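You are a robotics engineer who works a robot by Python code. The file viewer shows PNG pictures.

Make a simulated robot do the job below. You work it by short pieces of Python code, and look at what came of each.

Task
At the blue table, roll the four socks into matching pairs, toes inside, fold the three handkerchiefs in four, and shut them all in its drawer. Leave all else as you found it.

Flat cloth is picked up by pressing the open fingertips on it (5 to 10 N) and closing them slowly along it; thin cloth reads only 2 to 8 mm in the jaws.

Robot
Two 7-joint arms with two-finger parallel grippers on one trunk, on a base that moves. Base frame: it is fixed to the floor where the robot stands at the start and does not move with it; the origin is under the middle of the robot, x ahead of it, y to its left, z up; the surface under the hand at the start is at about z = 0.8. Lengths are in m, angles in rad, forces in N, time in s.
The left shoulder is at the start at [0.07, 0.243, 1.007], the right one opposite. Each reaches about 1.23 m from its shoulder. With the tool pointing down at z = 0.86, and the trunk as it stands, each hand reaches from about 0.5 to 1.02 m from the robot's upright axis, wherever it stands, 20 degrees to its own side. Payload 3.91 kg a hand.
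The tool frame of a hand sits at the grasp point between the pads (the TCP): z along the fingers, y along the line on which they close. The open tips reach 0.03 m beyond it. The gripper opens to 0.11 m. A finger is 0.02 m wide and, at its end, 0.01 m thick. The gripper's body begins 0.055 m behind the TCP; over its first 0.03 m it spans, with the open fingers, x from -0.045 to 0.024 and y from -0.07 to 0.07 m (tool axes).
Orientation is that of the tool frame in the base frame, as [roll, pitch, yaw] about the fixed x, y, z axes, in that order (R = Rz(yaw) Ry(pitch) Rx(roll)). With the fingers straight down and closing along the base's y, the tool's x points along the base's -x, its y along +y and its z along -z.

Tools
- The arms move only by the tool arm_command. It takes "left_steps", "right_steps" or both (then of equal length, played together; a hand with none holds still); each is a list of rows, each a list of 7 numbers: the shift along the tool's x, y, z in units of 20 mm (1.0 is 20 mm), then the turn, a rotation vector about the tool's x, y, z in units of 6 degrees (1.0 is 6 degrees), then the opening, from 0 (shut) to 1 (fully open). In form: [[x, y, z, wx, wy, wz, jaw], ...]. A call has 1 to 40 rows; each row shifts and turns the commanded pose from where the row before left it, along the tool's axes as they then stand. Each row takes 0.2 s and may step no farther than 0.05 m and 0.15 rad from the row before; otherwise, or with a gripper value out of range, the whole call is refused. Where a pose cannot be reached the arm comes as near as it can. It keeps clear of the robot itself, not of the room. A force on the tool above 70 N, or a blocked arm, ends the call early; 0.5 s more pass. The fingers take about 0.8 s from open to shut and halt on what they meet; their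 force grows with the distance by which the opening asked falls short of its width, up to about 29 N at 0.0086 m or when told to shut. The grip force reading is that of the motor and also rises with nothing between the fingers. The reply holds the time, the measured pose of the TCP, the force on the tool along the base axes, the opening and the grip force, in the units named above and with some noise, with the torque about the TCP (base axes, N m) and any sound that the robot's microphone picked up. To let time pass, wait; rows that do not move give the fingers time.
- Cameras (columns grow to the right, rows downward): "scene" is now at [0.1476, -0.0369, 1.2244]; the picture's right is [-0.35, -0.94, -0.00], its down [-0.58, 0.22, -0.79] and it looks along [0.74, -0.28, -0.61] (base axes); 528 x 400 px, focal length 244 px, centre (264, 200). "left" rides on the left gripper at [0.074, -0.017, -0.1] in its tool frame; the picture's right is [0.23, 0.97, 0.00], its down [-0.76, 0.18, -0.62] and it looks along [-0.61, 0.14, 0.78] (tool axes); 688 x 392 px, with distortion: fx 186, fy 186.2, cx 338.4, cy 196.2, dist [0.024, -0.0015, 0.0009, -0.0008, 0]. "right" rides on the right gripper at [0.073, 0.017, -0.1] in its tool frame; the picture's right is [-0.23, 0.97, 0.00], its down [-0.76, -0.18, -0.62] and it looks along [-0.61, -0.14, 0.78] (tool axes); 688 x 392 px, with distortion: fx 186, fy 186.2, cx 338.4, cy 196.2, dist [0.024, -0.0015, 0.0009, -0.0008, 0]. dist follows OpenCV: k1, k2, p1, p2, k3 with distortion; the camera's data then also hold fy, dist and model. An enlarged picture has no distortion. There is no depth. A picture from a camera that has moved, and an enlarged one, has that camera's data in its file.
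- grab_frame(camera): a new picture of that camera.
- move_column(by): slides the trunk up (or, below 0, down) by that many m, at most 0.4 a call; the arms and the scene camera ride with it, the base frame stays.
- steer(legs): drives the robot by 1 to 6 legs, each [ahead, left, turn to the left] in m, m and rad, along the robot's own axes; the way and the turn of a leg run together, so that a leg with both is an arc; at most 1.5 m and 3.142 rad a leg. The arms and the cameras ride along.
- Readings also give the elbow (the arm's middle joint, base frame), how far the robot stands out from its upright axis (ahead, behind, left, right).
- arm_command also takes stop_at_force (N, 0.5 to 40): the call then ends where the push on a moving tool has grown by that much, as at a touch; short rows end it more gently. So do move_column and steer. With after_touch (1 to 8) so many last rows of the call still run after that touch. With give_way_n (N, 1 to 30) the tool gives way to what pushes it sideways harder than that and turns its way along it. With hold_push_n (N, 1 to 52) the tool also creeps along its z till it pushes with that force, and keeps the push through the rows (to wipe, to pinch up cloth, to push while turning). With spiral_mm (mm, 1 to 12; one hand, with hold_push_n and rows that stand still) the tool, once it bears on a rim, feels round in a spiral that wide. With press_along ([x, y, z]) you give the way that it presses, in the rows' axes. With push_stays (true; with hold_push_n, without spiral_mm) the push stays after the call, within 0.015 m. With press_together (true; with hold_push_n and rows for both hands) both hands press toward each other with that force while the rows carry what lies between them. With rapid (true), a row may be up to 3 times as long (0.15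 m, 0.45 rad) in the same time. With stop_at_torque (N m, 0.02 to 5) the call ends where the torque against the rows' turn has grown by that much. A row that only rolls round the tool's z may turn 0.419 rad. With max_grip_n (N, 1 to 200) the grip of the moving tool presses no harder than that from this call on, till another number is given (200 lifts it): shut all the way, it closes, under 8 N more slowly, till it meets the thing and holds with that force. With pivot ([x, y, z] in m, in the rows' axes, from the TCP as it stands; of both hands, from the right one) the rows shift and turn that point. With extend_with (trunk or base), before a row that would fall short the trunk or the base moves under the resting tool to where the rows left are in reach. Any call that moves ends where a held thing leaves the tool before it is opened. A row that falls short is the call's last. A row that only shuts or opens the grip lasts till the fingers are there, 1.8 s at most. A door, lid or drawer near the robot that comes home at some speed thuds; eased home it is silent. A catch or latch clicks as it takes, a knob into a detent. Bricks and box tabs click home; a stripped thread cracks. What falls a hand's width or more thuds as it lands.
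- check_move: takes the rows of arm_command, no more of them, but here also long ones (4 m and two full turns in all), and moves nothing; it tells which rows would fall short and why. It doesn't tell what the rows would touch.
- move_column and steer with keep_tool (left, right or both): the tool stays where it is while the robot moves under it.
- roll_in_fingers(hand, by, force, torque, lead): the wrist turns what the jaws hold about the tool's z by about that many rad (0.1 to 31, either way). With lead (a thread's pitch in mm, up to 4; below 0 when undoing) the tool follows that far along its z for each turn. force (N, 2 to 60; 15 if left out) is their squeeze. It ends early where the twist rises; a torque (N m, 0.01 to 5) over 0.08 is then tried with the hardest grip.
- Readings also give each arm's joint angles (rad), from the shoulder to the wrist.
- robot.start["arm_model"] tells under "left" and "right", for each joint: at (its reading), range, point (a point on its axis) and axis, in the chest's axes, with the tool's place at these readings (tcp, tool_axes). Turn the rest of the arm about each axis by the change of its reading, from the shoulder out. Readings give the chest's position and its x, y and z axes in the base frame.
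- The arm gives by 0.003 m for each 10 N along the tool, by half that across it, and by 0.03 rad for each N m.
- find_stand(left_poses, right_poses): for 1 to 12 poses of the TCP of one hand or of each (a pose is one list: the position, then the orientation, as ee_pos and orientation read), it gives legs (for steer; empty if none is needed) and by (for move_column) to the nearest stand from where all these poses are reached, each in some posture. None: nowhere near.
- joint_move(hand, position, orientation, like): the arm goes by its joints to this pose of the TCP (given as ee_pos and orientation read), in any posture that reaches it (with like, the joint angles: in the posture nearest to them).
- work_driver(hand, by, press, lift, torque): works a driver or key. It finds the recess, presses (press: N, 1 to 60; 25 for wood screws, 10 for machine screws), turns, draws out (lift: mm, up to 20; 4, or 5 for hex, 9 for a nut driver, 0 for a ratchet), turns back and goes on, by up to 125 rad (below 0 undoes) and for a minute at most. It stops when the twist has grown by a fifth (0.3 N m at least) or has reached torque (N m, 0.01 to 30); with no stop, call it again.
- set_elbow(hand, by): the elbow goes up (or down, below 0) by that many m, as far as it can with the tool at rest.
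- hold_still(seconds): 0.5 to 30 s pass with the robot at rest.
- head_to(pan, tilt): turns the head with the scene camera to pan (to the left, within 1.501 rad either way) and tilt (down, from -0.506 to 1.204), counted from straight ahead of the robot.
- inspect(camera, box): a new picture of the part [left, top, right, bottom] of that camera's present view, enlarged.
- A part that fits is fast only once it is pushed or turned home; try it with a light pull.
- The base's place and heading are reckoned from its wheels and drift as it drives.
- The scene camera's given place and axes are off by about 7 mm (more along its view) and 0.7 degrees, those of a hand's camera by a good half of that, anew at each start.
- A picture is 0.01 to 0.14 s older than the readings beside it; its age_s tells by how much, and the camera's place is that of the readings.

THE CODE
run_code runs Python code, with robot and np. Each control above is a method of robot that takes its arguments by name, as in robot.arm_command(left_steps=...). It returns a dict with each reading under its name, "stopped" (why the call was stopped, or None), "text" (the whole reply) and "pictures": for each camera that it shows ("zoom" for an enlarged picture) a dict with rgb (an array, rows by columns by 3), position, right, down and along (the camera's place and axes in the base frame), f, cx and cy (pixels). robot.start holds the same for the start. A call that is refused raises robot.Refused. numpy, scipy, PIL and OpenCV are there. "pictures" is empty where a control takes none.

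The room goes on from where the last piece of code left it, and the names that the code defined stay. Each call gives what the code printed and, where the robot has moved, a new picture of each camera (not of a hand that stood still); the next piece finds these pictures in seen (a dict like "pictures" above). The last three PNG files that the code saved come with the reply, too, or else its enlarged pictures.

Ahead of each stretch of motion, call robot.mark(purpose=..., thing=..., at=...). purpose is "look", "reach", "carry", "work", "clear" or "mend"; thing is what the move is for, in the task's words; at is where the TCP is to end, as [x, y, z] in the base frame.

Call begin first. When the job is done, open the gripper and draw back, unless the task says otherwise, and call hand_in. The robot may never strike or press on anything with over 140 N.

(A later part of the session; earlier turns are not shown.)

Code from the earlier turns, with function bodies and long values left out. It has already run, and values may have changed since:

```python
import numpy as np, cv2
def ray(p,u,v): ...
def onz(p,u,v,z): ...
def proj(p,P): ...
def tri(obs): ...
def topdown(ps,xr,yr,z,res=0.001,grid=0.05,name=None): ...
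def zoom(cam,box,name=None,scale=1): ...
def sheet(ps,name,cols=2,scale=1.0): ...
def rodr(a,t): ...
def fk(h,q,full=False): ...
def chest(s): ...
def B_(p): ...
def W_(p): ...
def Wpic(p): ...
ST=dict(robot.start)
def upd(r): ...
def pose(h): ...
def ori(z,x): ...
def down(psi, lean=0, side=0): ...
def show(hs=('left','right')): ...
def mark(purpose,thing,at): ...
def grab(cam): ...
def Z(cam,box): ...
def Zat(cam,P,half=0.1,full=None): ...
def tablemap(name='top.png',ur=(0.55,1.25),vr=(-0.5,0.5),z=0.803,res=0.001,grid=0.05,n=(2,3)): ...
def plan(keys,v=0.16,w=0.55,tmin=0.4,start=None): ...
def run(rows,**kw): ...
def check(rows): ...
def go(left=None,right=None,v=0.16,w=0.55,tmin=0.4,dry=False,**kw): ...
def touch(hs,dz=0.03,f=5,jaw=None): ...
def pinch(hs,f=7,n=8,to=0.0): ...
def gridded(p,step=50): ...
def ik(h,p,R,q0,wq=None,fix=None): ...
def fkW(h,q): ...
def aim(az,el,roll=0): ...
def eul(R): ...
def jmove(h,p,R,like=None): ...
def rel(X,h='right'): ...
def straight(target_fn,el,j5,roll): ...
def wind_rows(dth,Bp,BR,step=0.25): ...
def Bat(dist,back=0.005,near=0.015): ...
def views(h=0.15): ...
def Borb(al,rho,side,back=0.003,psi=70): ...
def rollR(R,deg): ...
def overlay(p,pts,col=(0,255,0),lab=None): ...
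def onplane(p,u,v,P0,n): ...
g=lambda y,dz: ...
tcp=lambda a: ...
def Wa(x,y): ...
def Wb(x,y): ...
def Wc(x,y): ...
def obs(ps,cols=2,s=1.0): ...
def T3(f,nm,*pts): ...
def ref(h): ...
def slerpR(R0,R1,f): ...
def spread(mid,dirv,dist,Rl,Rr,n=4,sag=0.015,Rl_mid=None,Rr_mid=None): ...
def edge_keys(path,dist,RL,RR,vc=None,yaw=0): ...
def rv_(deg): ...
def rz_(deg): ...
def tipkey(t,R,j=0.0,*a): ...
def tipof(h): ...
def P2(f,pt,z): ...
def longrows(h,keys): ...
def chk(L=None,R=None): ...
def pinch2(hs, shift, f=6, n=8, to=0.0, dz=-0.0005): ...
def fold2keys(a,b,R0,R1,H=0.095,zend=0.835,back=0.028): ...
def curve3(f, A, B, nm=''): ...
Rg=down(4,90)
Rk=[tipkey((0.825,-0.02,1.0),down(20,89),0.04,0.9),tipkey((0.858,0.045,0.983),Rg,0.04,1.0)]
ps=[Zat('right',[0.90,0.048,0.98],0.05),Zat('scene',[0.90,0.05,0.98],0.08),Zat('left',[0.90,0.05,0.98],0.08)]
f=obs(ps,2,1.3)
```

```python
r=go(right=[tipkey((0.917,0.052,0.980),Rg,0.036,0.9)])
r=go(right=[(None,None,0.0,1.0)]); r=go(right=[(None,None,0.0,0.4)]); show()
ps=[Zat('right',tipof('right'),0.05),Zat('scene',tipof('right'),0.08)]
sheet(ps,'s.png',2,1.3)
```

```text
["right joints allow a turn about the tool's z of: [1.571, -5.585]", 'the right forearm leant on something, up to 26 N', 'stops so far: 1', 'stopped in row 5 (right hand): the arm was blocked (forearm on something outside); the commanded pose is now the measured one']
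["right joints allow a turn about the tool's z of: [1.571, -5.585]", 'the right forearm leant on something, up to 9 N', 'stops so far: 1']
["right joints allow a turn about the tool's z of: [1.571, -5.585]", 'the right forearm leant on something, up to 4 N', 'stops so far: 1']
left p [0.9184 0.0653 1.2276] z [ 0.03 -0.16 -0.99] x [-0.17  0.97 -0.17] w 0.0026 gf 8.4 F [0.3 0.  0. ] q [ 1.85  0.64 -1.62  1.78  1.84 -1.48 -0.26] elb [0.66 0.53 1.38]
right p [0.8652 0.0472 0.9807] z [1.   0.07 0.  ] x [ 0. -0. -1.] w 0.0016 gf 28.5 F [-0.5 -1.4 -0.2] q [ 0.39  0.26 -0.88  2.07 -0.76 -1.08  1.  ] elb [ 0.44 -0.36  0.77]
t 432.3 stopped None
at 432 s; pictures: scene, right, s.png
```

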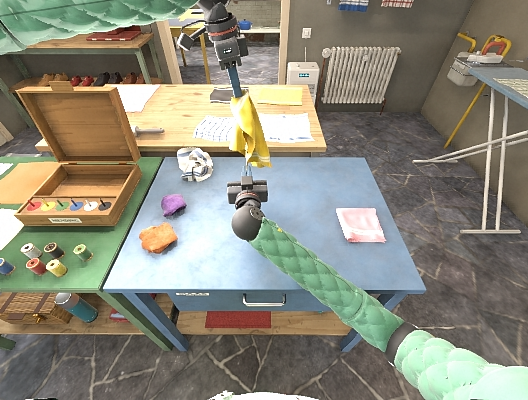

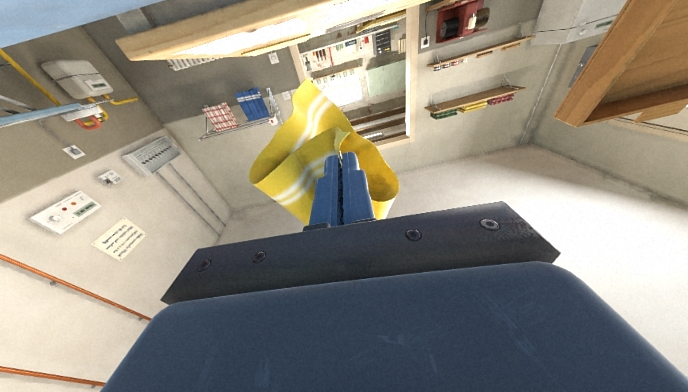

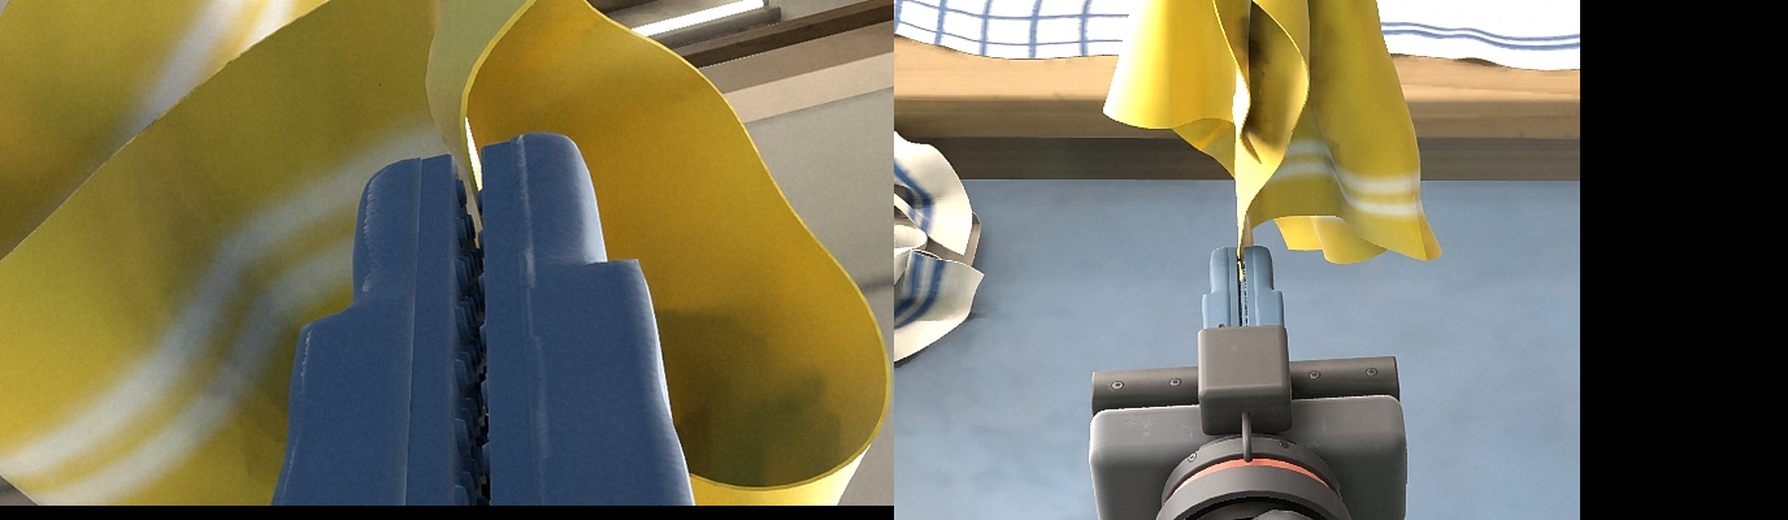

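```python
am=robot.start['arm_model']; print(am['right'].keys() if isinstance(am['right'],dict) else type(am['right']))
print(str(am['right'])[:1500])
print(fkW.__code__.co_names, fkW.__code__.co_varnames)
print([k for k in ST.keys()]); print({k:v for k,v in ST.items() if k not in('pictures','text')})
```

```text
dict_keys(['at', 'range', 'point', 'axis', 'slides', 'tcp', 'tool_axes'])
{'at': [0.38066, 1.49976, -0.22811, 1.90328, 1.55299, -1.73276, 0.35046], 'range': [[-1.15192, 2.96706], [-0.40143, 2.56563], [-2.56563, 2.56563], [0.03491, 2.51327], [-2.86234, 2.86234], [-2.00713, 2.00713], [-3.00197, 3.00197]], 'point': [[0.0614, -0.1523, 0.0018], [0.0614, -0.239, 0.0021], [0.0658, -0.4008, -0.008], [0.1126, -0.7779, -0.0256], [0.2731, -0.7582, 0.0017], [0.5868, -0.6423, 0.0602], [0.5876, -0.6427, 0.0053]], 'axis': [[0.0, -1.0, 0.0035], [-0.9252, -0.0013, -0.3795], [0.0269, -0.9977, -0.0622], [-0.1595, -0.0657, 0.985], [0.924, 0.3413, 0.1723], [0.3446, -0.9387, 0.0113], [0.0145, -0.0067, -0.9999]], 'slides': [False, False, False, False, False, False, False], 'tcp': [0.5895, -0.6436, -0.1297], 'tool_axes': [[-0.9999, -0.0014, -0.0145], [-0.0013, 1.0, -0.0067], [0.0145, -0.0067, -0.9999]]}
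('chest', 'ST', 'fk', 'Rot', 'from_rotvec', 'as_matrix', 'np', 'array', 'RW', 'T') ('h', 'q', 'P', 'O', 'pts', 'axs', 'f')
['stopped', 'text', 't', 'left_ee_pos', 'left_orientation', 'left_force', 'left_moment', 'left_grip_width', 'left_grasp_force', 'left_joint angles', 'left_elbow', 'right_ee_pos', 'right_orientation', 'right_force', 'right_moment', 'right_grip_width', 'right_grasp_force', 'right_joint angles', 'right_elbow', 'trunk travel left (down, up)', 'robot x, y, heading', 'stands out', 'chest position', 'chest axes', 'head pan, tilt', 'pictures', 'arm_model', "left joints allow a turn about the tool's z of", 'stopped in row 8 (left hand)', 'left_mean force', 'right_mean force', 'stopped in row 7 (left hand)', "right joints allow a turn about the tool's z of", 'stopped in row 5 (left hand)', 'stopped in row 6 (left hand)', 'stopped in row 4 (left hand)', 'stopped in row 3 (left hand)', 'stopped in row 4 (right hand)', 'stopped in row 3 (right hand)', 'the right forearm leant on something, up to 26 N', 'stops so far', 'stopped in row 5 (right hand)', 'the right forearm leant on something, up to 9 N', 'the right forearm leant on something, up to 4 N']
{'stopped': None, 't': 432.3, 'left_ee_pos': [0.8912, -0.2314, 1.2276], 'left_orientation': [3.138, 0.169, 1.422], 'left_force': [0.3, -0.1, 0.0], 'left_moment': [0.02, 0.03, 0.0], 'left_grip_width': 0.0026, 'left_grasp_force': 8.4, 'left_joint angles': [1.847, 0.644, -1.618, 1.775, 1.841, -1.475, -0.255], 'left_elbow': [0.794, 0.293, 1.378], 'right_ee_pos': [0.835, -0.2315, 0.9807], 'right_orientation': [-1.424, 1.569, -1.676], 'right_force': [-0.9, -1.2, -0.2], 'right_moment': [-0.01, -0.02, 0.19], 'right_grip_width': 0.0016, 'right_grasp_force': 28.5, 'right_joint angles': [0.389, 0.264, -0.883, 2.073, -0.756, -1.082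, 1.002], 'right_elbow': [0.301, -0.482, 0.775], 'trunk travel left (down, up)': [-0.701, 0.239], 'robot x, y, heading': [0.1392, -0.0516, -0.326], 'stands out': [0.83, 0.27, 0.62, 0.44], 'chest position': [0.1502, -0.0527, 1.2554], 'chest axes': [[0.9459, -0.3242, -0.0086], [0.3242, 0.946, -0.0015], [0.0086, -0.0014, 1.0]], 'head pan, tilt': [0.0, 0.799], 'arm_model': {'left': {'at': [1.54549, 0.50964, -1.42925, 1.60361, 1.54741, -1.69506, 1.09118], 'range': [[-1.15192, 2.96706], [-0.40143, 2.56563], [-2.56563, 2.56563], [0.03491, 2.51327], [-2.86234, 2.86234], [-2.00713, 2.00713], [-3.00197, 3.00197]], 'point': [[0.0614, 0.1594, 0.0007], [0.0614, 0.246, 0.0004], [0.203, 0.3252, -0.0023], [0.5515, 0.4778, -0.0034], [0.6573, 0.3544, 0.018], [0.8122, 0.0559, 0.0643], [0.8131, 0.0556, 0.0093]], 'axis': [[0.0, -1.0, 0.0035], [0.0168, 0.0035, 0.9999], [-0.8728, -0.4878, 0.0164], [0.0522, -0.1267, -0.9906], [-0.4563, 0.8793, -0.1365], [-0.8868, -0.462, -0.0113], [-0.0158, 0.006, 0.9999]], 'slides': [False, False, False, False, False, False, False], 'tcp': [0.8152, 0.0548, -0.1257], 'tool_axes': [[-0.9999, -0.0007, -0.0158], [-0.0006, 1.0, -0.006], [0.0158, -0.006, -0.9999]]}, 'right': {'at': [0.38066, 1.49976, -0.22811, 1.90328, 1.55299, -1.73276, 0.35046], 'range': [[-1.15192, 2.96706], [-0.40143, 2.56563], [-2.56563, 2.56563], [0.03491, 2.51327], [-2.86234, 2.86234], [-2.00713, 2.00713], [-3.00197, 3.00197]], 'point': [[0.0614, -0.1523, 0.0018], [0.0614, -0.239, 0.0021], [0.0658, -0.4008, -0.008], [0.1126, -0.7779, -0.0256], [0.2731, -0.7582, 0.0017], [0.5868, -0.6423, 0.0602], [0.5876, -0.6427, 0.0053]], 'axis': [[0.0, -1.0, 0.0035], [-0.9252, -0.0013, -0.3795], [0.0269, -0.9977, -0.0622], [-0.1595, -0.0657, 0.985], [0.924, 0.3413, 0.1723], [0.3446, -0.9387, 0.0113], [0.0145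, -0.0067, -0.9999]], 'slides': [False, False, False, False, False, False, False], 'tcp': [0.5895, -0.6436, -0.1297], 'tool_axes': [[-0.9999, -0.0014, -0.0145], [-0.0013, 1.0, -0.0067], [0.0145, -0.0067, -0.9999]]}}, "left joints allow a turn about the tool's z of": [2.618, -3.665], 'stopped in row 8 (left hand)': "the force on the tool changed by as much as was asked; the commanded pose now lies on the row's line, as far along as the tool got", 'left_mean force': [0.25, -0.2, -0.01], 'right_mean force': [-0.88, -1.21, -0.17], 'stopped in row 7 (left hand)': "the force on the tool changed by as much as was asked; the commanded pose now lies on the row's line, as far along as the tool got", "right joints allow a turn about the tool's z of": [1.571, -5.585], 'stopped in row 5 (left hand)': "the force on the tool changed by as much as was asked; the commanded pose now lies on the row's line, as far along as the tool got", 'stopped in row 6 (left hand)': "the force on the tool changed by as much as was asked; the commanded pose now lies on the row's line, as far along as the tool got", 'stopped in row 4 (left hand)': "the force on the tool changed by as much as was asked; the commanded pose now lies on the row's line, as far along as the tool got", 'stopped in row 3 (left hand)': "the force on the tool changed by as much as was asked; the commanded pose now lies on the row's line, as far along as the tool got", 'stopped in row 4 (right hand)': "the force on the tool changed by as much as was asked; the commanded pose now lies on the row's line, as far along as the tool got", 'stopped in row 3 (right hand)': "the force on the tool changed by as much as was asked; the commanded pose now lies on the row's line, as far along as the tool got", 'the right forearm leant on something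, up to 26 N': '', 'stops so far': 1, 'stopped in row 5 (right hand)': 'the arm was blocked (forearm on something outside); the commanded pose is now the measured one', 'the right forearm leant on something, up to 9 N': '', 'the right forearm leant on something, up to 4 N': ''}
at 432 s; pictures: none, as the robot has not moved
```

```python
from scipy.spatial.transform import Rotation as Rot
def links(h,q=None):
    m=robot.start['arm_model'][h]; q=np.array(ST[h+'_joint angles'] if q is None else q)
    P=[np.array(x,float) for x in m['point']]+[np.array(m['tcp'],float)]; A=[np.array(x,float) for x in m['axis']]
    for i in range(7):
        R=Rot.from_rotvec(A[i]*(q[i]-m['at'][i])).as_matrix(); o=P[i].copy()
        for j in range(i+1,8): P[j]=o+R@(P[j]-o)
        for j in range(i+1,7): A[j]=R@A[j]
    C=np.array(ST['chest axes']).T; c=np.array(ST['chest position'])
    return np.array([W_(c+C@p) for p in P]), np.array([W_(C@a) for a in A])
def clear_tbl(h,q=None):
    P,A=links(h,q)
    a=P[4]-A[4]*np.dot(P[4]-P[3],A[4]); b=P[4]+A[4]*np.dot(P[5]-P[4],A[4])
    S=np.r_[np.linspace(a,b,30),np.linspace(P[3],P[5],30)]
    d=np.hypot(np.maximum(0.585-S[:,0],0),np.maximum(S[:,2]-0.80,0))
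    return round(float(d[:30].min()),3),round(float(d[30:].min()),3)
P,A=links('right'); print(np.round(P,3)); print(clear_tbl('right'), clear_tbl('right',[0.34,0.28,-0.9,2.14,-0.78,-1.11,0.99]))
q=np.array(ST['right_joint angles'])
for tip,R in [((0.885,0.047,0.99),down(4,90)),((0.875,0.04,1.03),down(8,85)),((0.87,0.01,1.09),down(25,70)),((0.87,-0.03,1.16),down(60,48)),((0.87,-0.05,1.22),down(100,25)),((0.87,-0.05,1.24),down(130,15))]:
    k=tipkey(tip,R,0); o=ik('right',k[0],k[1],q); q=np.array(o[0] if isinstance(o,tuple) else o)
    print(np.round(q,2), np.round(links('right',q)[0][3],2), clear_tbl('right',q))
```

```text
[[ 0.22  -0.155  1.257]
 [ 0.219 -0.241  1.257]
 [ 0.279 -0.285  1.113]
 [ 0.441 -0.358  0.777]
 [ 0.531 -0.229  0.824]
 [ 0.67   0.036  0.985]
 [ 0.724  0.04   0.986]
 [ 0.859  0.05   0.987]]
(0.057, 0.08) (0.077, 0.096)
[ 0.38  0.26 -0.88  2.1  -0.75 -1.1   0.99] [ 0.44 -0.36  0.78] (0.063, 0.086)
[ 0.45  0.29 -0.86  2.2  -0.53 -1.19  0.87] [ 0.47 -0.37  0.79] (0.064, 0.092)
[ 0.64  0.45 -0.77  2.3   0.17 -1.3   0.67] [ 0.54 -0.45  0.87] (0.061, 0.088)
[ 0.87  0.51 -0.56  2.14  1.15 -1.51  0.08] [ 0.61 -0.49  0.97] (0.162, 0.17)
[ 1.15  0.42 -0.64  1.85  1.57 -1.98 -0.47] [ 0.69 -0.45  1.08] (0.272, 0.279)
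[ 1.38  0.48 -0.92  1.76  1.74 -2.01 -0.96] [ 0.71 -0.47  1.19] (0.386, 0.389)
at 432 s; pictures: none, as the robot has not moved
```

```python
_run0=run if '_run0' not in globals() else _run0
def run(rows,**kw):
    r=_run0(rows,**kw)
    if 'leant' in r.get('text','') or (r.get('stopped') and 'as was asked' not in str(r.get('stopped'))):
        show(); raise RuntimeError('unexpected stop/lean: '+str(r.get('stopped')))
    return r
mark('mend','free the forearm from the table edge and take the corner deeper',(0.887,0.052,1.08))
r=robot.move_column(by=0.10); upd(r); print(r['text'][-300:]); show(); print(clear_tbl('right'))
ps=[Zat('right',tipof('right'),0.05),Zat('scene',tipof('right'),0.08)]
sheet(ps,'s.png',2,1.3); f=obs(ps,2,1.3)
```

```text
travel left (down, up): [-0.801, 0.139]
robot x, y, heading: [0.1392, -0.0516, -0.326]
stands out: [0.83, 0.27, 0.62, 0.44]
chest position: [0.1514, -0.0529, 1.356]
chest axes: [[0.9459, -0.3242, -0.0089], [0.3242, 0.946, -0.0015], [0.0089, -0.0015, 1.0]]
head pan, tilt: [0.0, 0.799]
stops so far: 1
left p [0.9192 0.0658 1.3266] z [ 0.03 -0.16 -0.99] x [-0.17  0.97 -0.17] w 0.0026 gf 8.0 F [ 0.1 -0.3 -0.1] q [ 1.84  0.65 -1.62  1.78  1.84 -1.47 -0.26] elb [0.66 0.53 1.48]
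right p [0.8651 0.0475 1.0803] z [ 1.    0.07 -0.  ] x [ 0. -0. -1.] w 0.0016 gf 28.2 F [-0.6 -1.1 -0.3] q [ 0.39  0.26 -0.88  2.08 -0.76 -1.08  1.  ] elb [ 0.44 -0.36  0.87]
t 434.1 stopped None
(0.123, 0.154)
at 435 s; pictures: scene, right, left, s.png
```

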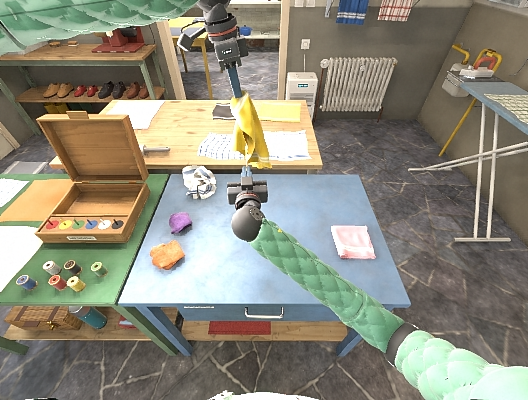

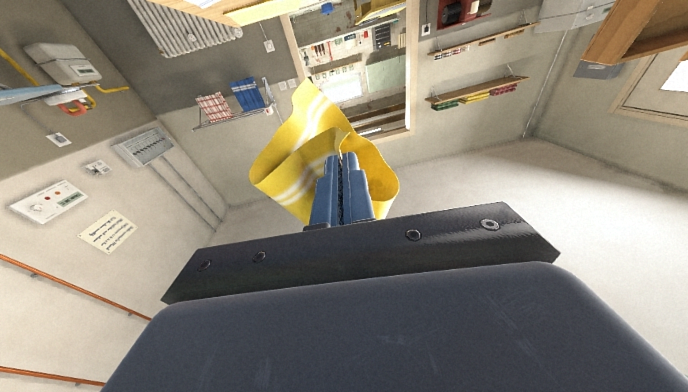

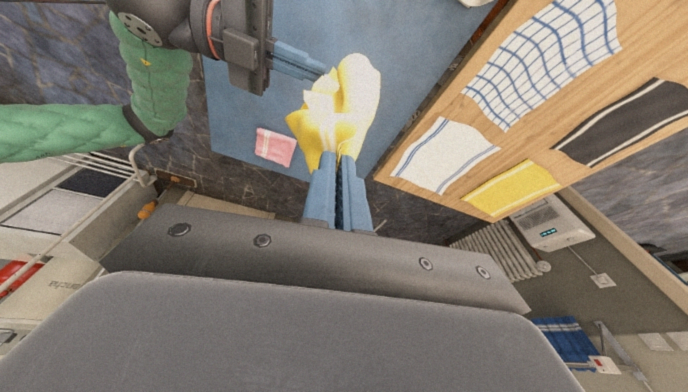

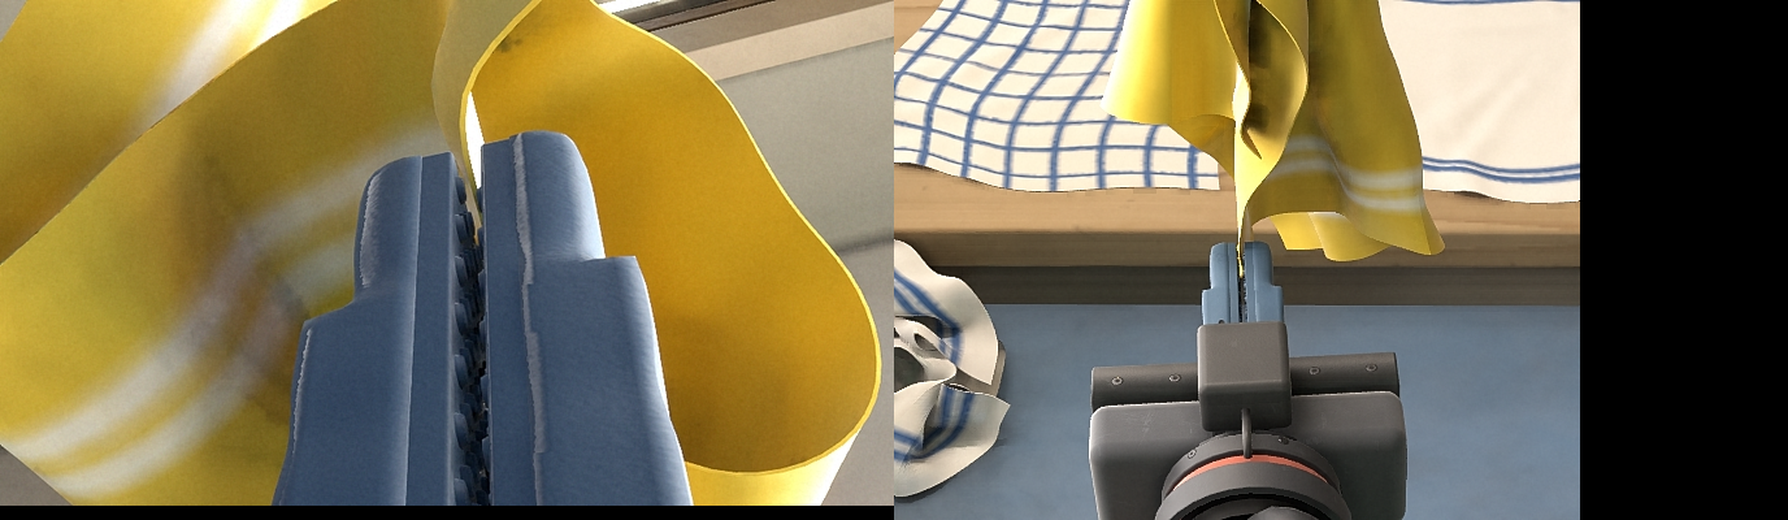

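```python
t=tipof('right')
r=go(right=[tipkey(t,Rg,0.018,0.5),tipkey(t+[0.017,0.003,-0.003],Rg,0.018,0.5),tipkey(t+[0.017,0.003,-0.003],Rg,0.0,0.7),tipkey(t+[0.017,0.003,-0.003],Rg,0.0,0.3)]); show()
ps=[Zat('right',tipof('right'),0.05),Zat('scene',tipof('right'),0.08)]
sheet(ps,'s.png',2,1.3)
Rk=[tipkey((0.895,0.02,1.12),down(22,72),0,1.0),tipkey((0.885,-0.025,1.19),down(58,48),0,1.3),tipkey((0.88,-0.05,1.25),down(98,22),0,1.4),tipkey((0.88,-0.05,1.27),down(128,8),0,1.1)]
L=[tipkey((0.92,0.10,1.29),down(-80,14),0,1.0),tipkey((0.91,0.135,1.25),down(-78,22),0,1.3),tipkey((0.89,0.13,1.19),down(-72,34),0,1.4),tipkey((0.86,0.10,1.13),down(-62,50),0,1.1)]
go(left=L,right=Rk,dry=True)
for h,K in (('left',L),('right',Rk)):
    q=np.array(ST[h+'_joint angles'])
    for k in K:
        o=ik(h,k[0],k[1],q); q=np.array(o[0] if isinstance(o,tuple) else o); print(h,np.round(q,2), np.round(links(h,q)[0][3],2), clear_tbl(h,q))
```

```text
["right joints allow a turn about the tool's z of: [1.396, -5.585]", 'stops so far: 1']
left p [0.9187 0.0656 1.3276] z [ 0.03 -0.16 -0.99] x [-0.17  0.97 -0.17] w 0.0026 gf 8.3 F [ 0.3 -0.1 -0.3] q [ 1.85  0.65 -1.62  1.78  1.84 -1.47 -0.25] elb [0.66 0.53 1.48]
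right p [0.8822 0.0507 1.0777] z [ 1.    0.06 -0.  ] x [-0.  0. -1.] w 0.0018 gf 28.3 F [-0.2 -1.1 -0.1] q [ 0.4   0.25 -0.87  2.04 -0.76 -1.07  1.01] elb [ 0.44 -0.35  0.88]
t 438.7 stopped None
24 rows; every row is in reach
left [ 1.82  0.74 -1.6   1.81  1.85 -1.43 -0.31] [0.64 0.58 1.46] (0.664, 0.657)
left [ 1.74  0.86 -1.59  1.89  1.83 -1.28 -0.34] [0.6  0.63 1.42] (0.623, 0.618)
left [ 1.62  0.96 -1.59  2.01  1.73 -1.   -0.24] [0.56 0.67 1.37] (0.572, 0.571)
left [ 1.43  1.04 -1.57  2.16  1.36 -0.64  0.09] [0.53 0.69 1.31] (0.477, 0.477)
right [ 0.59  0.46 -0.86  2.21 -0.   -1.16  0.77] [ 0.52 -0.46  0.96] (0.145, 0.175)
right [ 0.83  0.58 -0.68  2.12  1.09 -1.35  0.09] [ 0.58 -0.52  1.07] (0.254, 0.265)
right [ 1.13  0.5  -0.77  1.87  1.52 -1.87 -0.5 ] [ 0.67 -0.48  1.17] (0.365, 0.373)
right [ 1.31  0.48 -0.96  1.81  1.56 -2.01 -0.96] [ 0.7  -0.47  1.25] (0.448, 0.452)
at 439 s; pictures: scene, right, s.png
```

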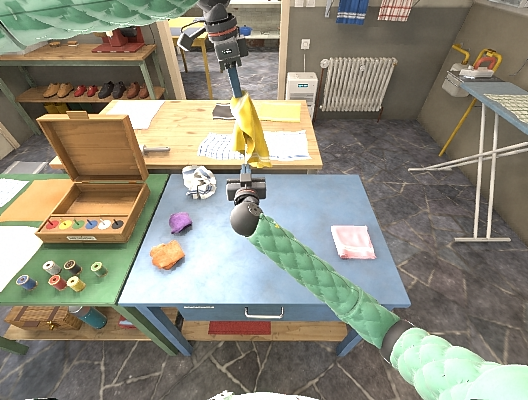

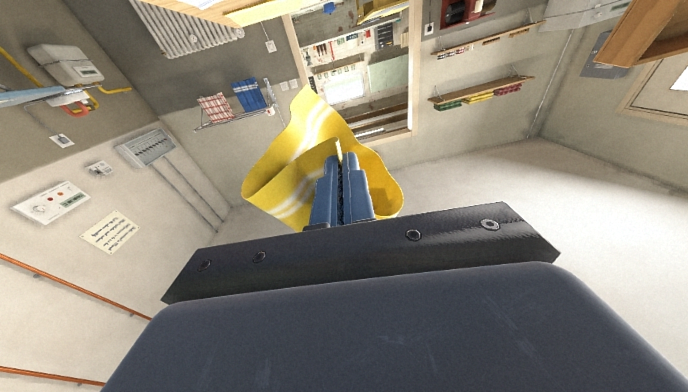

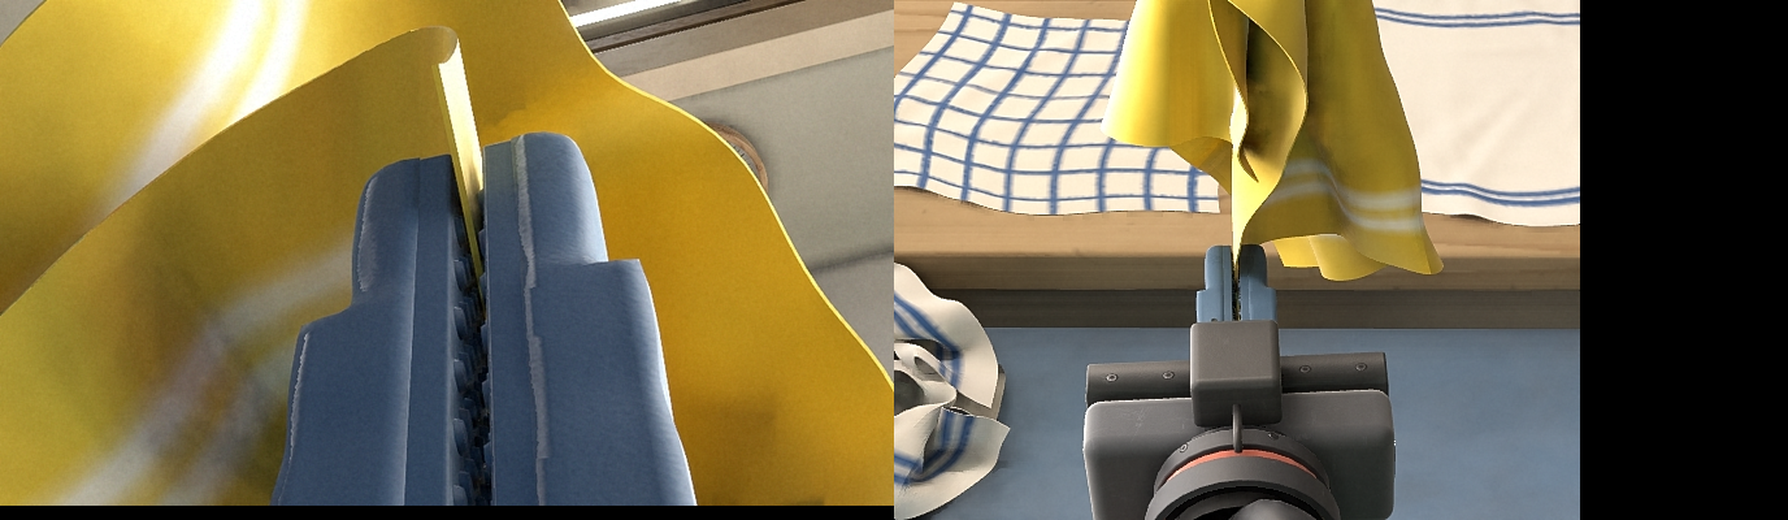

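```python
mark('carry','yellow handkerchief, hang it from the corner',(0.88,-0.05,1.30))
L2=L+[tipkey((0.855,0.105,1.125),down(-60,54),0.03,0.7)]
R2=Rk+[tipkey((0.88,-0.05,1.275),down(131,7),0,0.7)]
r=go(left=L2,right=R2); r=robot.hold_still(seconds=1.2); upd(r); show()
ps=[Zat('scene',[0.88,-0.05,1.08],0.2),Zat('left',[0.88,-0.05,1.05],0.16),Zat('right',[0.88,-0.05,1.15],0.12)]
sheet(ps,'s.png',2,1.3); f=obs(ps,2,1.3)
```

```text
["left joints allow a turn about the tool's z of: [5.061, -2.967]", "right joints allow a turn about the tool's z of: [4.538, -1.92]", 'stops so far: 1']
left p [0.8425 0.1238 1.1429] z [ 0.41 -0.7  -0.59] x [-0.29  0.51 -0.81] w 0.0296 gf 0.0 F [ 0.1 -0.7 -0.1] q [ 1.41  1.06 -1.59  2.19  1.25 -0.55  0.18] elb [0.51 0.69 1.31]
right p [ 0.8818 -0.0519  1.3054] z [-0.08  0.09 -0.99] x [ 0.65 -0.75 -0.12] w 0.0018 gf 29.0 F [-0.6 -1.1 -0.5] q [ 1.58  0.58 -1.3   1.81  1.74 -1.77 -1.03] elb [ 0.69 -0.51  1.37]
t 446.9 stopped None
at 448 s; pictures: scene, right, left, s.png
```

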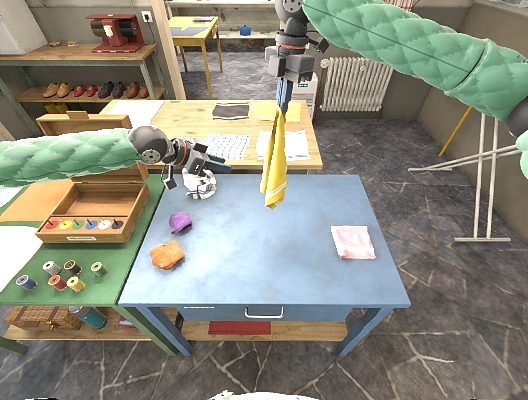

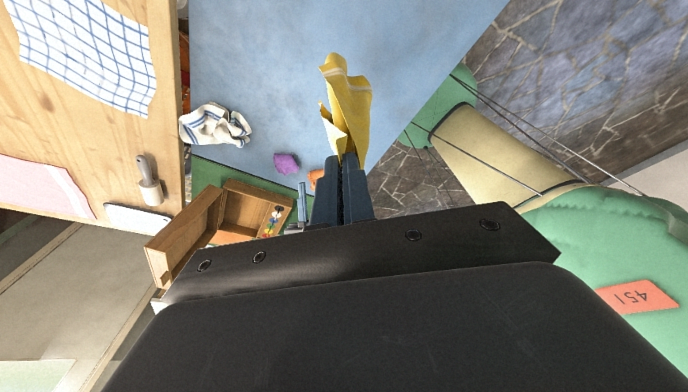

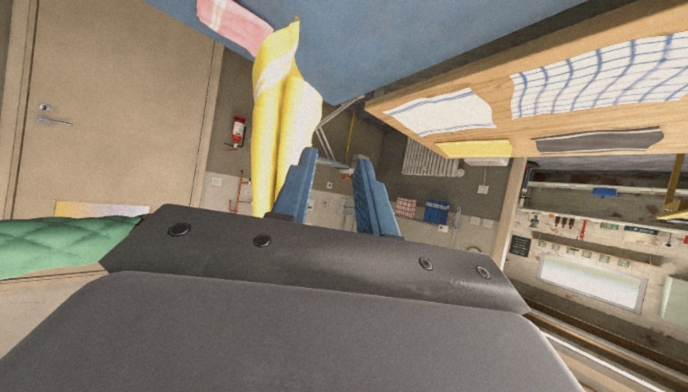

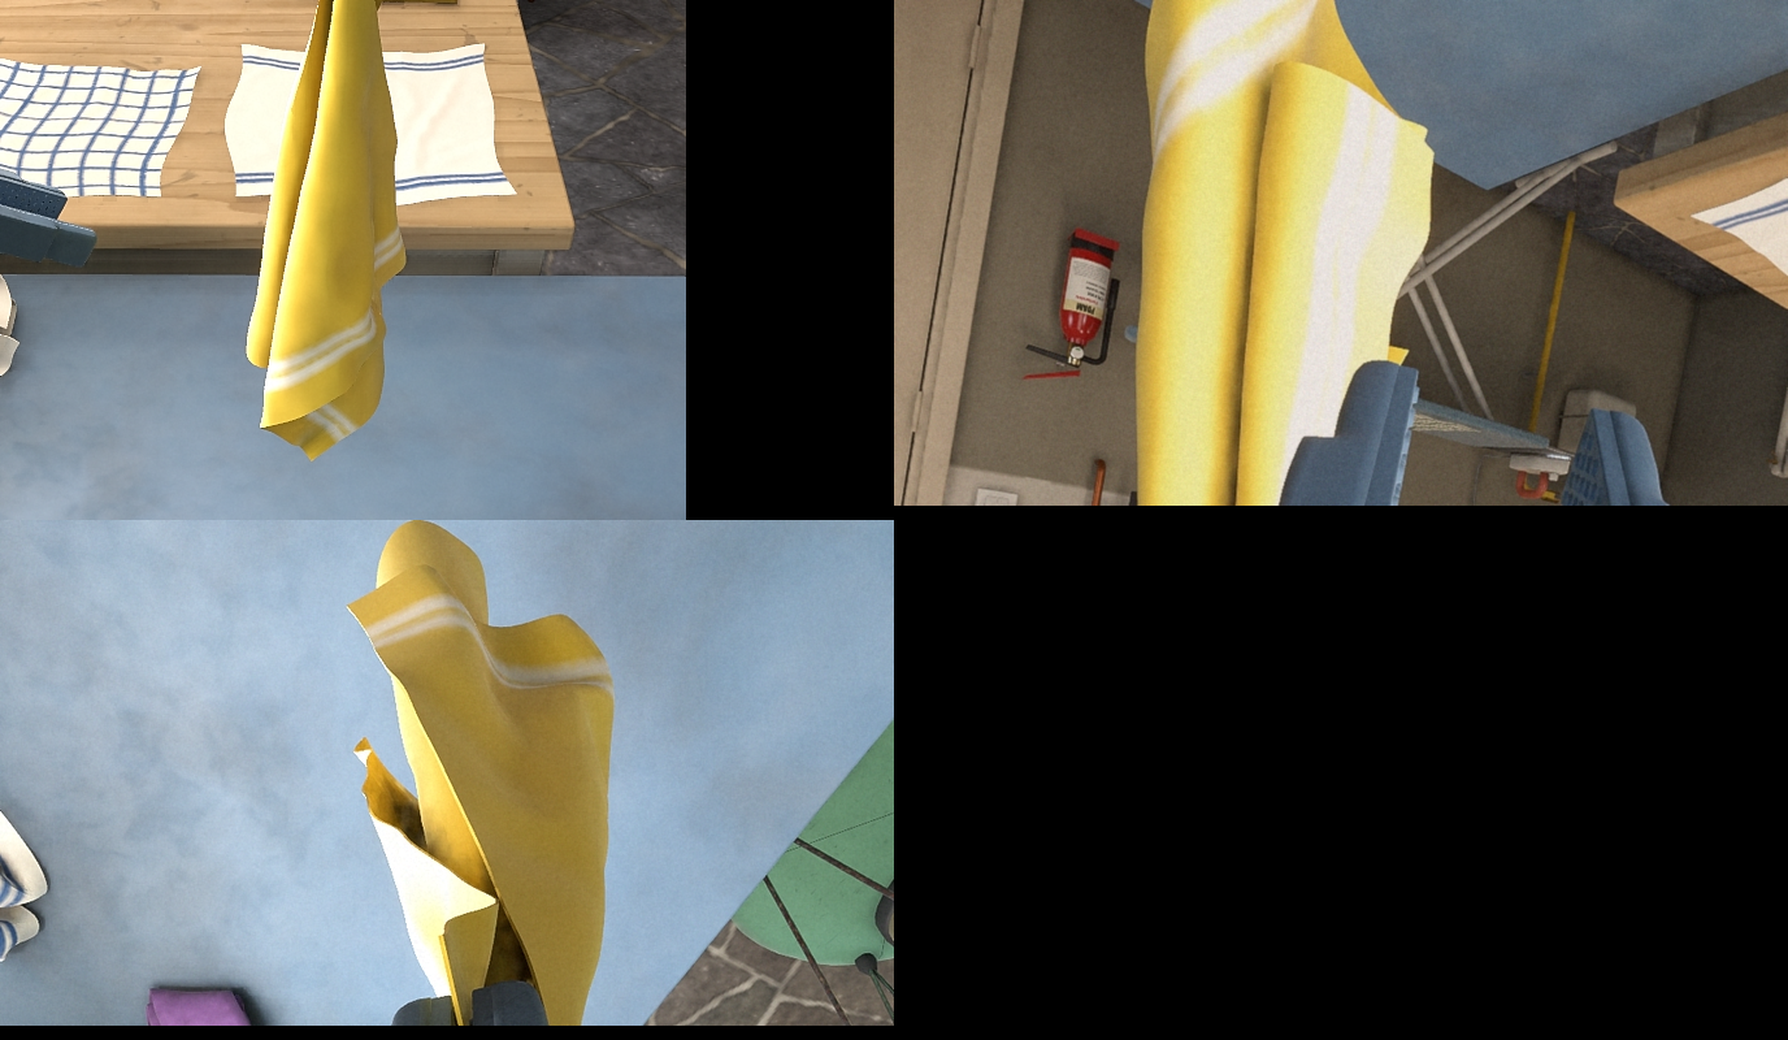

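```python
ps=[Z('left',[260,55,375,120]),Z('right',[290,45,405,110]),Zat('scene',[0.90,-0.04,1.0],0.08),Z('right',[290,90,405,155]),Z('left',[245,10,360,75]),Z('left',[260,100,375,165])]
sheet(ps,'s.png',2,1.3); f=obs(ps,2,1.3)
```

```text
at 450 s; pictures: s.png
```

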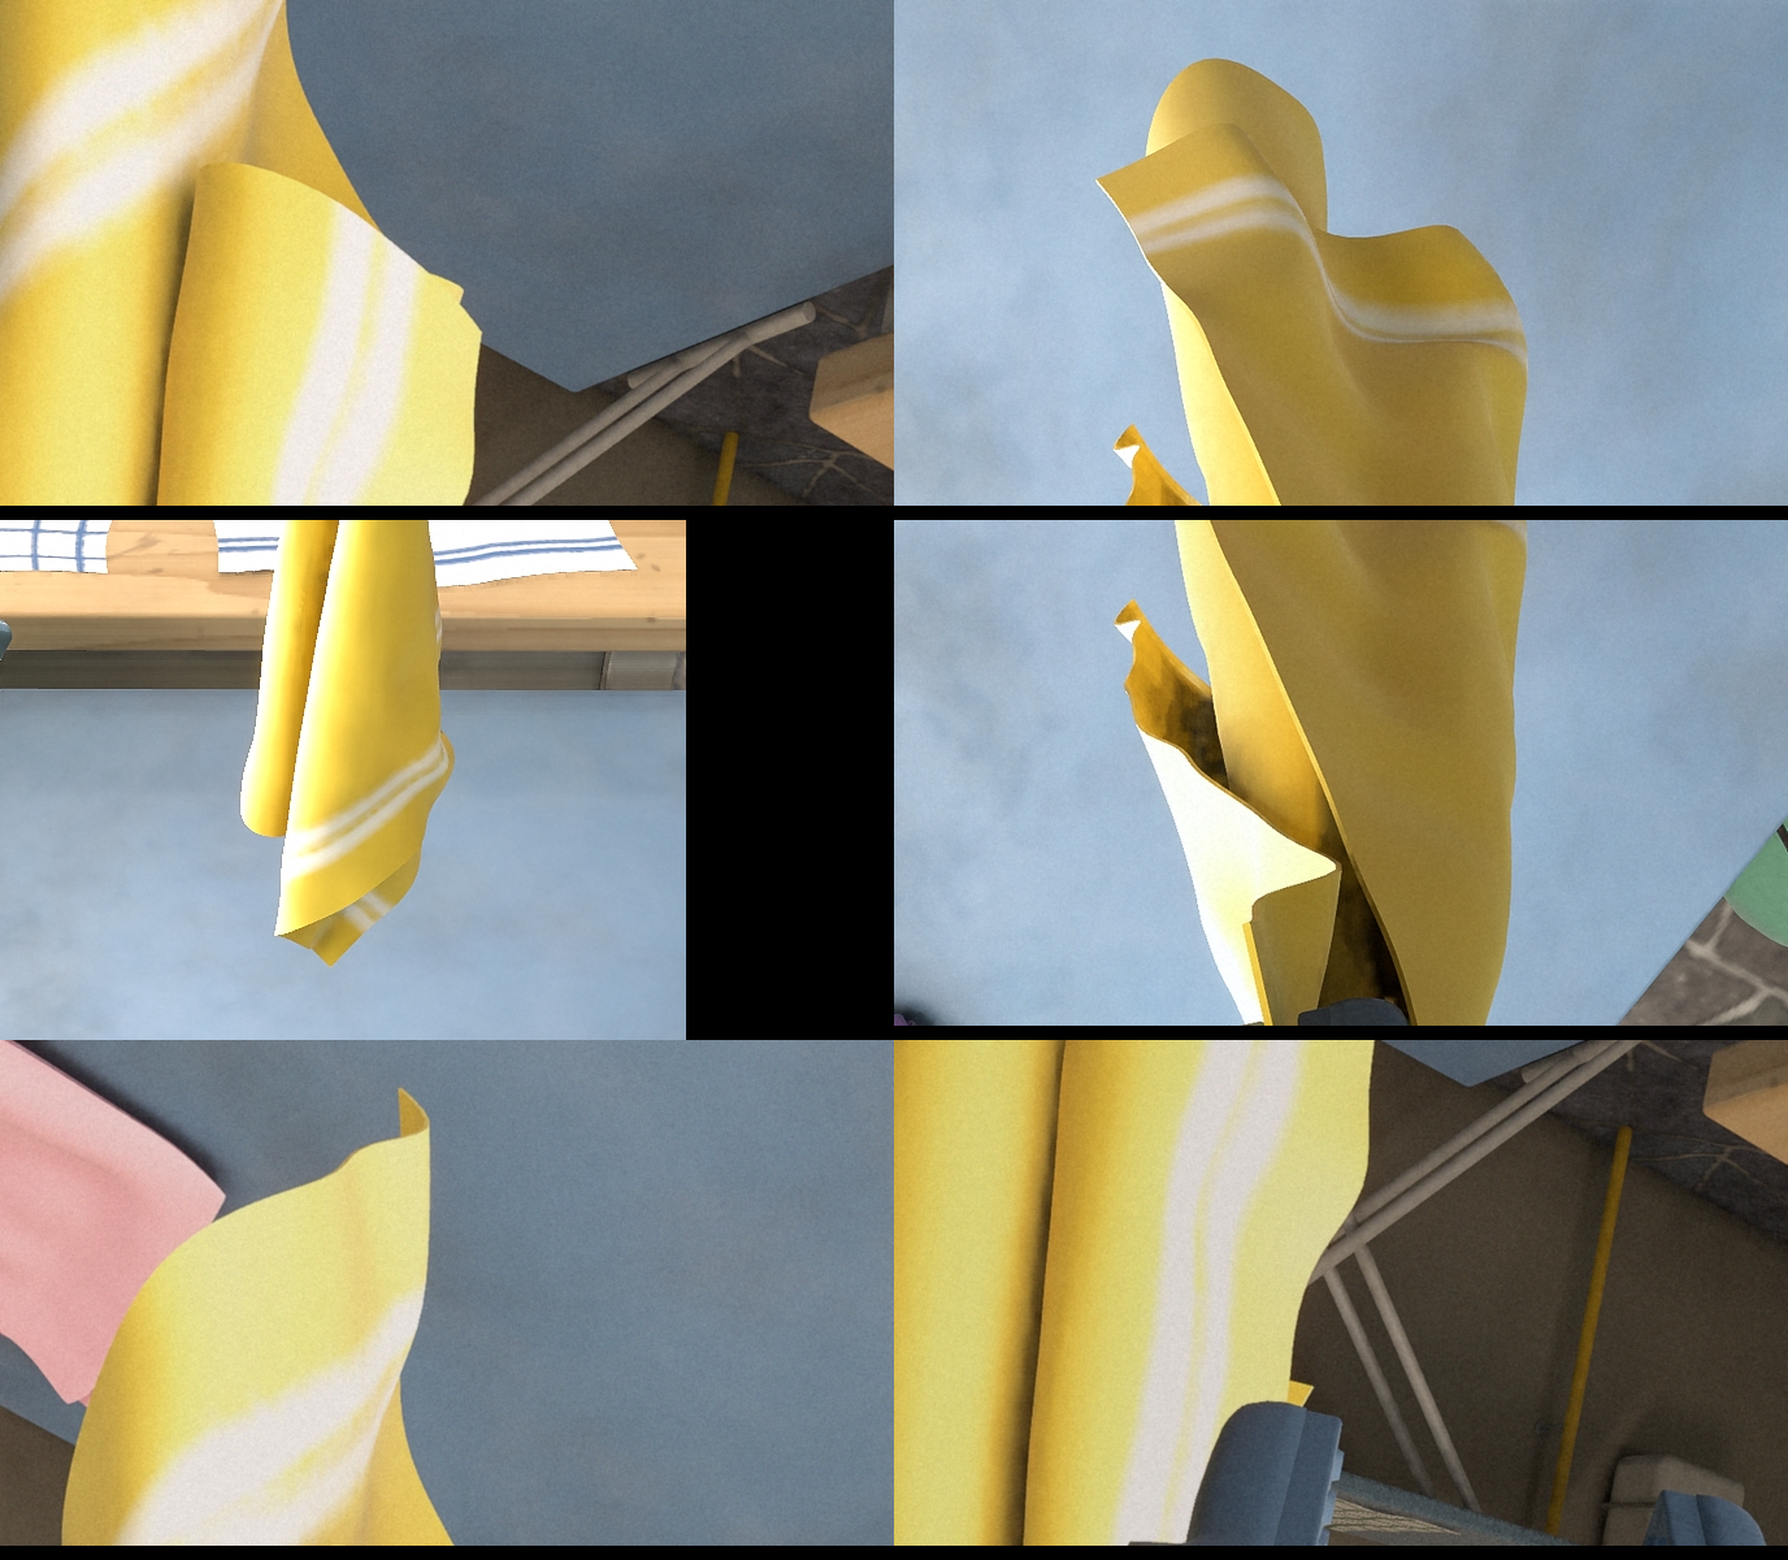

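```python
T3(f,'D1',(462,290),(1133,425)); T3(f,'D2',(482,332),(1115,449)); T3(f,'b',(1097,180),(1312,1387)); T3(f,'diag',(400,1088),(330,965))
H=curve3(f,[(1160,465),(1190,495)],[(462,290),(430,272),(380,230),(335,200),(270,170),(215,162)],'D hem')
H=curve3(f,[(1127,688),(1140,730),(1180,750),(1230,792)],[(482,332),(475,400),(472,480)],'D edge')
H=curve3(f,[(1127,688),(1140,730),(1180,750),(1230,792)],[(1372,1040),(1368,1170),(1310,1280),(1290,1380)],'D edge')
H=curve3(f,[(242,812),(265,835)],[(462,290),(430,272),(380,230),(335,200),(270,170),(215,162),(200,170)],'D fold')
```

```text
D1 [ 0.8861 -0.0075  1.0188] [1.7 1.7]
D2 [ 0.8886 -0.0029  1.0262] [1.5 1.5]
b [ 0.9168 -0.0601  1.075 ] [0.4 0.4]
diag [ 0.8482 -0.0329  0.9344] [3.1 3.1]
D hem (1160, 465) [ 0.8784 -0.0024  1.0219] 0.0 [446. 281.]
D hem (1190, 495) [8.6890e-01 5.0000e-04 1.0223e+00] 0.0001 [405. 251.]
D edge (1127, 688) [0.8828 0.0058 1.0381] 0.0 [477. 377.]
D edge (1140, 730) [0.8764 0.0149 1.0357] 0.0018 [482. 332.]
D edge (1180, 750) [0.8701 0.0164 1.0375] 0.0115 [482. 332.]
D edge (1230, 792) [0.8605 0.0214 1.0418] 0.0237 [482. 332.]
D edge (1127, 688) [ 0.8858 -0.0034  1.0632] 0.0 [1332. 1239.]
D edge (1140, 730) [8.8080e-01 3.0000e-04 1.0725e+00] 0.0006 [1310. 1280.]
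D edge (1180, 750) [0.8751 0.0018 1.0735] 0.0093 [1310. 1280.]
D edge (1230, 792) [8.6920e-01 8.0000e-04 1.0907e+00] 0.02 [1290. 1380.]
D fold (242, 812) [0.8571 0.0041 1.0229] 0.0001 [350. 210.]
D fold (265, 835) [ 0.8485 -0.0053  1.0183] 0.0 [278. 174.]
at 450 s; pictures: none, as the robot has not moved
```

```python
def predict(h,K):
    q=np.array(ST[h+'_joint angles'])
    for k in K:
        o=ik(h,k[0],k[1],q); q=np.array(o[0] if isinstance(o,tuple) else o); print(h,np.round(q,2), np.round(links(h,q)[0][3],2), clear_tbl(h,q))
Rk=[tipkey((0.87,-0.052,1.275),down(155,4),0,1.6),tipkey((0.86,-0.055,1.275),down(180,0),0,1.6)]
L=[tipkey((0.885,0.075,1.09),down(-100,63),0.03,1.6),tipkey((0.89,0.025,1.055),down(-140,70),0.03,1.6)]
go(left=L,right=Rk,dry=True); predict('left',L); predict('right',Rk)
# later poses
L3=L+[tipkey((0.82,-0.03,1.03),down(-140,70),0.0),tipkey((0.90,-0.02,1.10),down(-160,35),0.0),tipkey((0.925,-0.19,1.12),down(-180,-10),0.0),tipkey((0.925,-0.03,0.95),down(-180,-10),0.0),tipkey((0.925,-0.18,0.813),down(-180,-10),0.0)]
R3=Rk+[Rk[-1],tipkey((0.78,-0.10,1.22),down(180,-25),0),tipkey((0.69,-0.19,1.12),down(180,-50),0),tipkey((0.69,-0.03,0.95),down(180,-50),0),tipkey((0.69,-0.18,0.815),down(180,-45),0)]
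chk(L3,R3); predict('left',L3); predict('right',R3)
```

```text
16 rows; every row is in reach
left [ 1.01  0.85 -1.12  1.8   2.16 -1.02 -1.14] [0.56 0.62 1.16] (0.351, 0.365)
left [ 1.06  0.52 -1.16  1.38  2.33 -1.69 -1.57] [0.66 0.48 1.13] (0.315, 0.331)
right [ 1.58  0.57 -1.31  1.83  1.71 -1.81 -1.42] [ 0.7  -0.5   1.37] (0.575, 0.573)
right [ 1.58  0.58 -1.3   1.89  1.66 -1.82 -1.83] [ 0.69 -0.51  1.37] (0.577, 0.574)
right hand would fall short: row 5, 6 (row 5: joint 4 at its end (1 is at the shoulder); short by 0.086 m and 0.209 rad; another posture of the arm reaches the last pose; with extend_with the robot looks for a place from which the rows are in reach)
left [ 1.01  0.85 -1.12  1.8   2.16 -1.02 -1.14] [0.56 0.62 1.16] (0.351, 0.365)
left [ 1.06  0.52 -1.16  1.38  2.33 -1.69 -1.57] [0.66 0.48 1.13] (0.315, 0.331)
left [ 1.    0.52 -1.19  1.54  2.29 -1.55 -1.51] [0.64 0.48 1.1 ] (0.286, 0.303)
left [ 1.32  0.42 -1.32  1.48  1.93 -1.78 -1.67] [0.72 0.43 1.24] (0.428, 0.437)
left [ 1.5   0.18 -1.52  1.59  1.32 -1.59 -1.74] [0.76 0.3  1.32] (0.519, 0.521)
left [ 1.35  0.45 -1.63  1.73  1.16 -1.41 -1.81] [0.72 0.44 1.24] (0.373, 0.373)
left [ 1.21  0.15 -1.7   1.4   1.05 -1.3  -1.77] [0.73 0.28 1.16] (0.236, 0.236)
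right [ 1.58  0.57 -1.31  1.83  1.71 -1.81 -1.42] [ 0.7  -0.5   1.37] (0.575, 0.573)
right [ 1.58  0.58 -1.3   1.89  1.66 -1.82 -1.83] [ 0.69 -0.51  1.37] (0.577, 0.574)
right [ 1.58  0.58 -1.3   1.89  1.66 -1.82 -1.83] [ 0.69 -0.51  1.37] (0.577, 0.574)
right [ 1.51  0.76 -1.35  2.32  1.21 -1.71 -1.65] [ 0.64 -0.59  1.34] (0.546, 0.543)
right [ 2.1   0.69 -2.45  2.51  0.53 -1.26 -1.01] [ 0.61 -0.57  1.55] (0.452, 0.452)
right [ 1.66  0.28 -2.36  2.4   0.36 -1.64 -0.72] [ 0.75 -0.37  1.38] (0.303, 0.303)
right [ 1.51  0.58 -2.57  2.29  0.01 -1.4  -0.79] [ 0.68 -0.52  1.3 ] (0.182, 0.182)
at 450 s; pictures: scene
```

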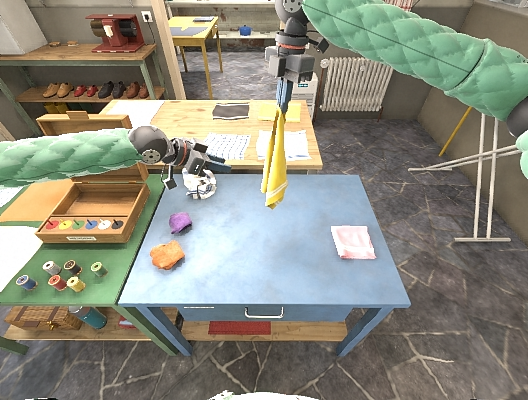

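```python
Rk=[tipkey((0.878,-0.052,1.275),down(155,4),0,1.6),tipkey((0.878,-0.055,1.275),down(180,0),0,1.8)]
L=[tipkey((0.895,0.08,1.09),down(-100,62),0.03,1.6),tipkey((0.908,0.027,1.06),down(-140,68),0.03,1.8)]
L3=L+[tipkey((0.84,-0.03,1.03),down(-140,68),0.0),tipkey((0.95,-0.02,1.10),down(-160,35),0.0),tipkey((0.995,-0.04,1.12),down(-180,-10),0.0),tipkey((0.995,-0.225,0.95),down(-180,-10),0.0),tipkey((0.995,-0.08,0.813),down(-180,-10),0.0)]
R3=Rk+[Rk[-1],tipkey((0.82,-0.05,1.22),down(180,-25),0),tipkey((0.76,-0.04,1.12),down(180,-45),0),tipkey((0.76,-0.225,0.95),down(180,-45),0),tipkey((0.76,-0.08,0.815),down(180,-45),0)]
chk(L3,R3)
mark('reach','yellow handkerchief, neighbouring corner',(0.93,0.045,1.07))
r=go(left=L,right=Rk); r=robot.hold_still(seconds=1.0); upd(r); show()
ps=[Zat('left',[0.86,-0.015,1.03],0.07),Zat('scene',[0.86,-0.02,1.02],0.08),Zat('right',[0.86,-0.02,1.03],0.08)]
sheet(ps,'s.png',2,1.3); f=obs(ps,2,1.3)
```

```text
every row is in reach
["left joints allow a turn about the tool's z of: [1.571, -4.887]", "right joints allow a turn about the tool's z of: [4.887, -1.047]", 'stops so far: 1']
left p [0.9293 0.0448 1.0705] z [-0.71 -0.6  -0.37] x [ 0.29  0.23 -0.93] w 0.0296 gf 0.0 F [-0.1 -0.3 -0.4] q [ 1.21  0.55 -1.36  1.35  2.44 -1.62 -1.67] elb [0.67 0.48 1.19]
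right p [ 0.8779 -0.0565  1.305 ] z [-0. -0. -1.] x [ 1.  0. -0.] w 0.0018 gf 29.4 F [-0.2 -1.2 -0.2] q [ 1.62  0.57 -1.35  1.84  1.67 -1.79 -1.86] elb [ 0.69 -0.51  1.39]
t 456.2 stopped None
at 456 s; pictures: scene, right, left, s.png
```

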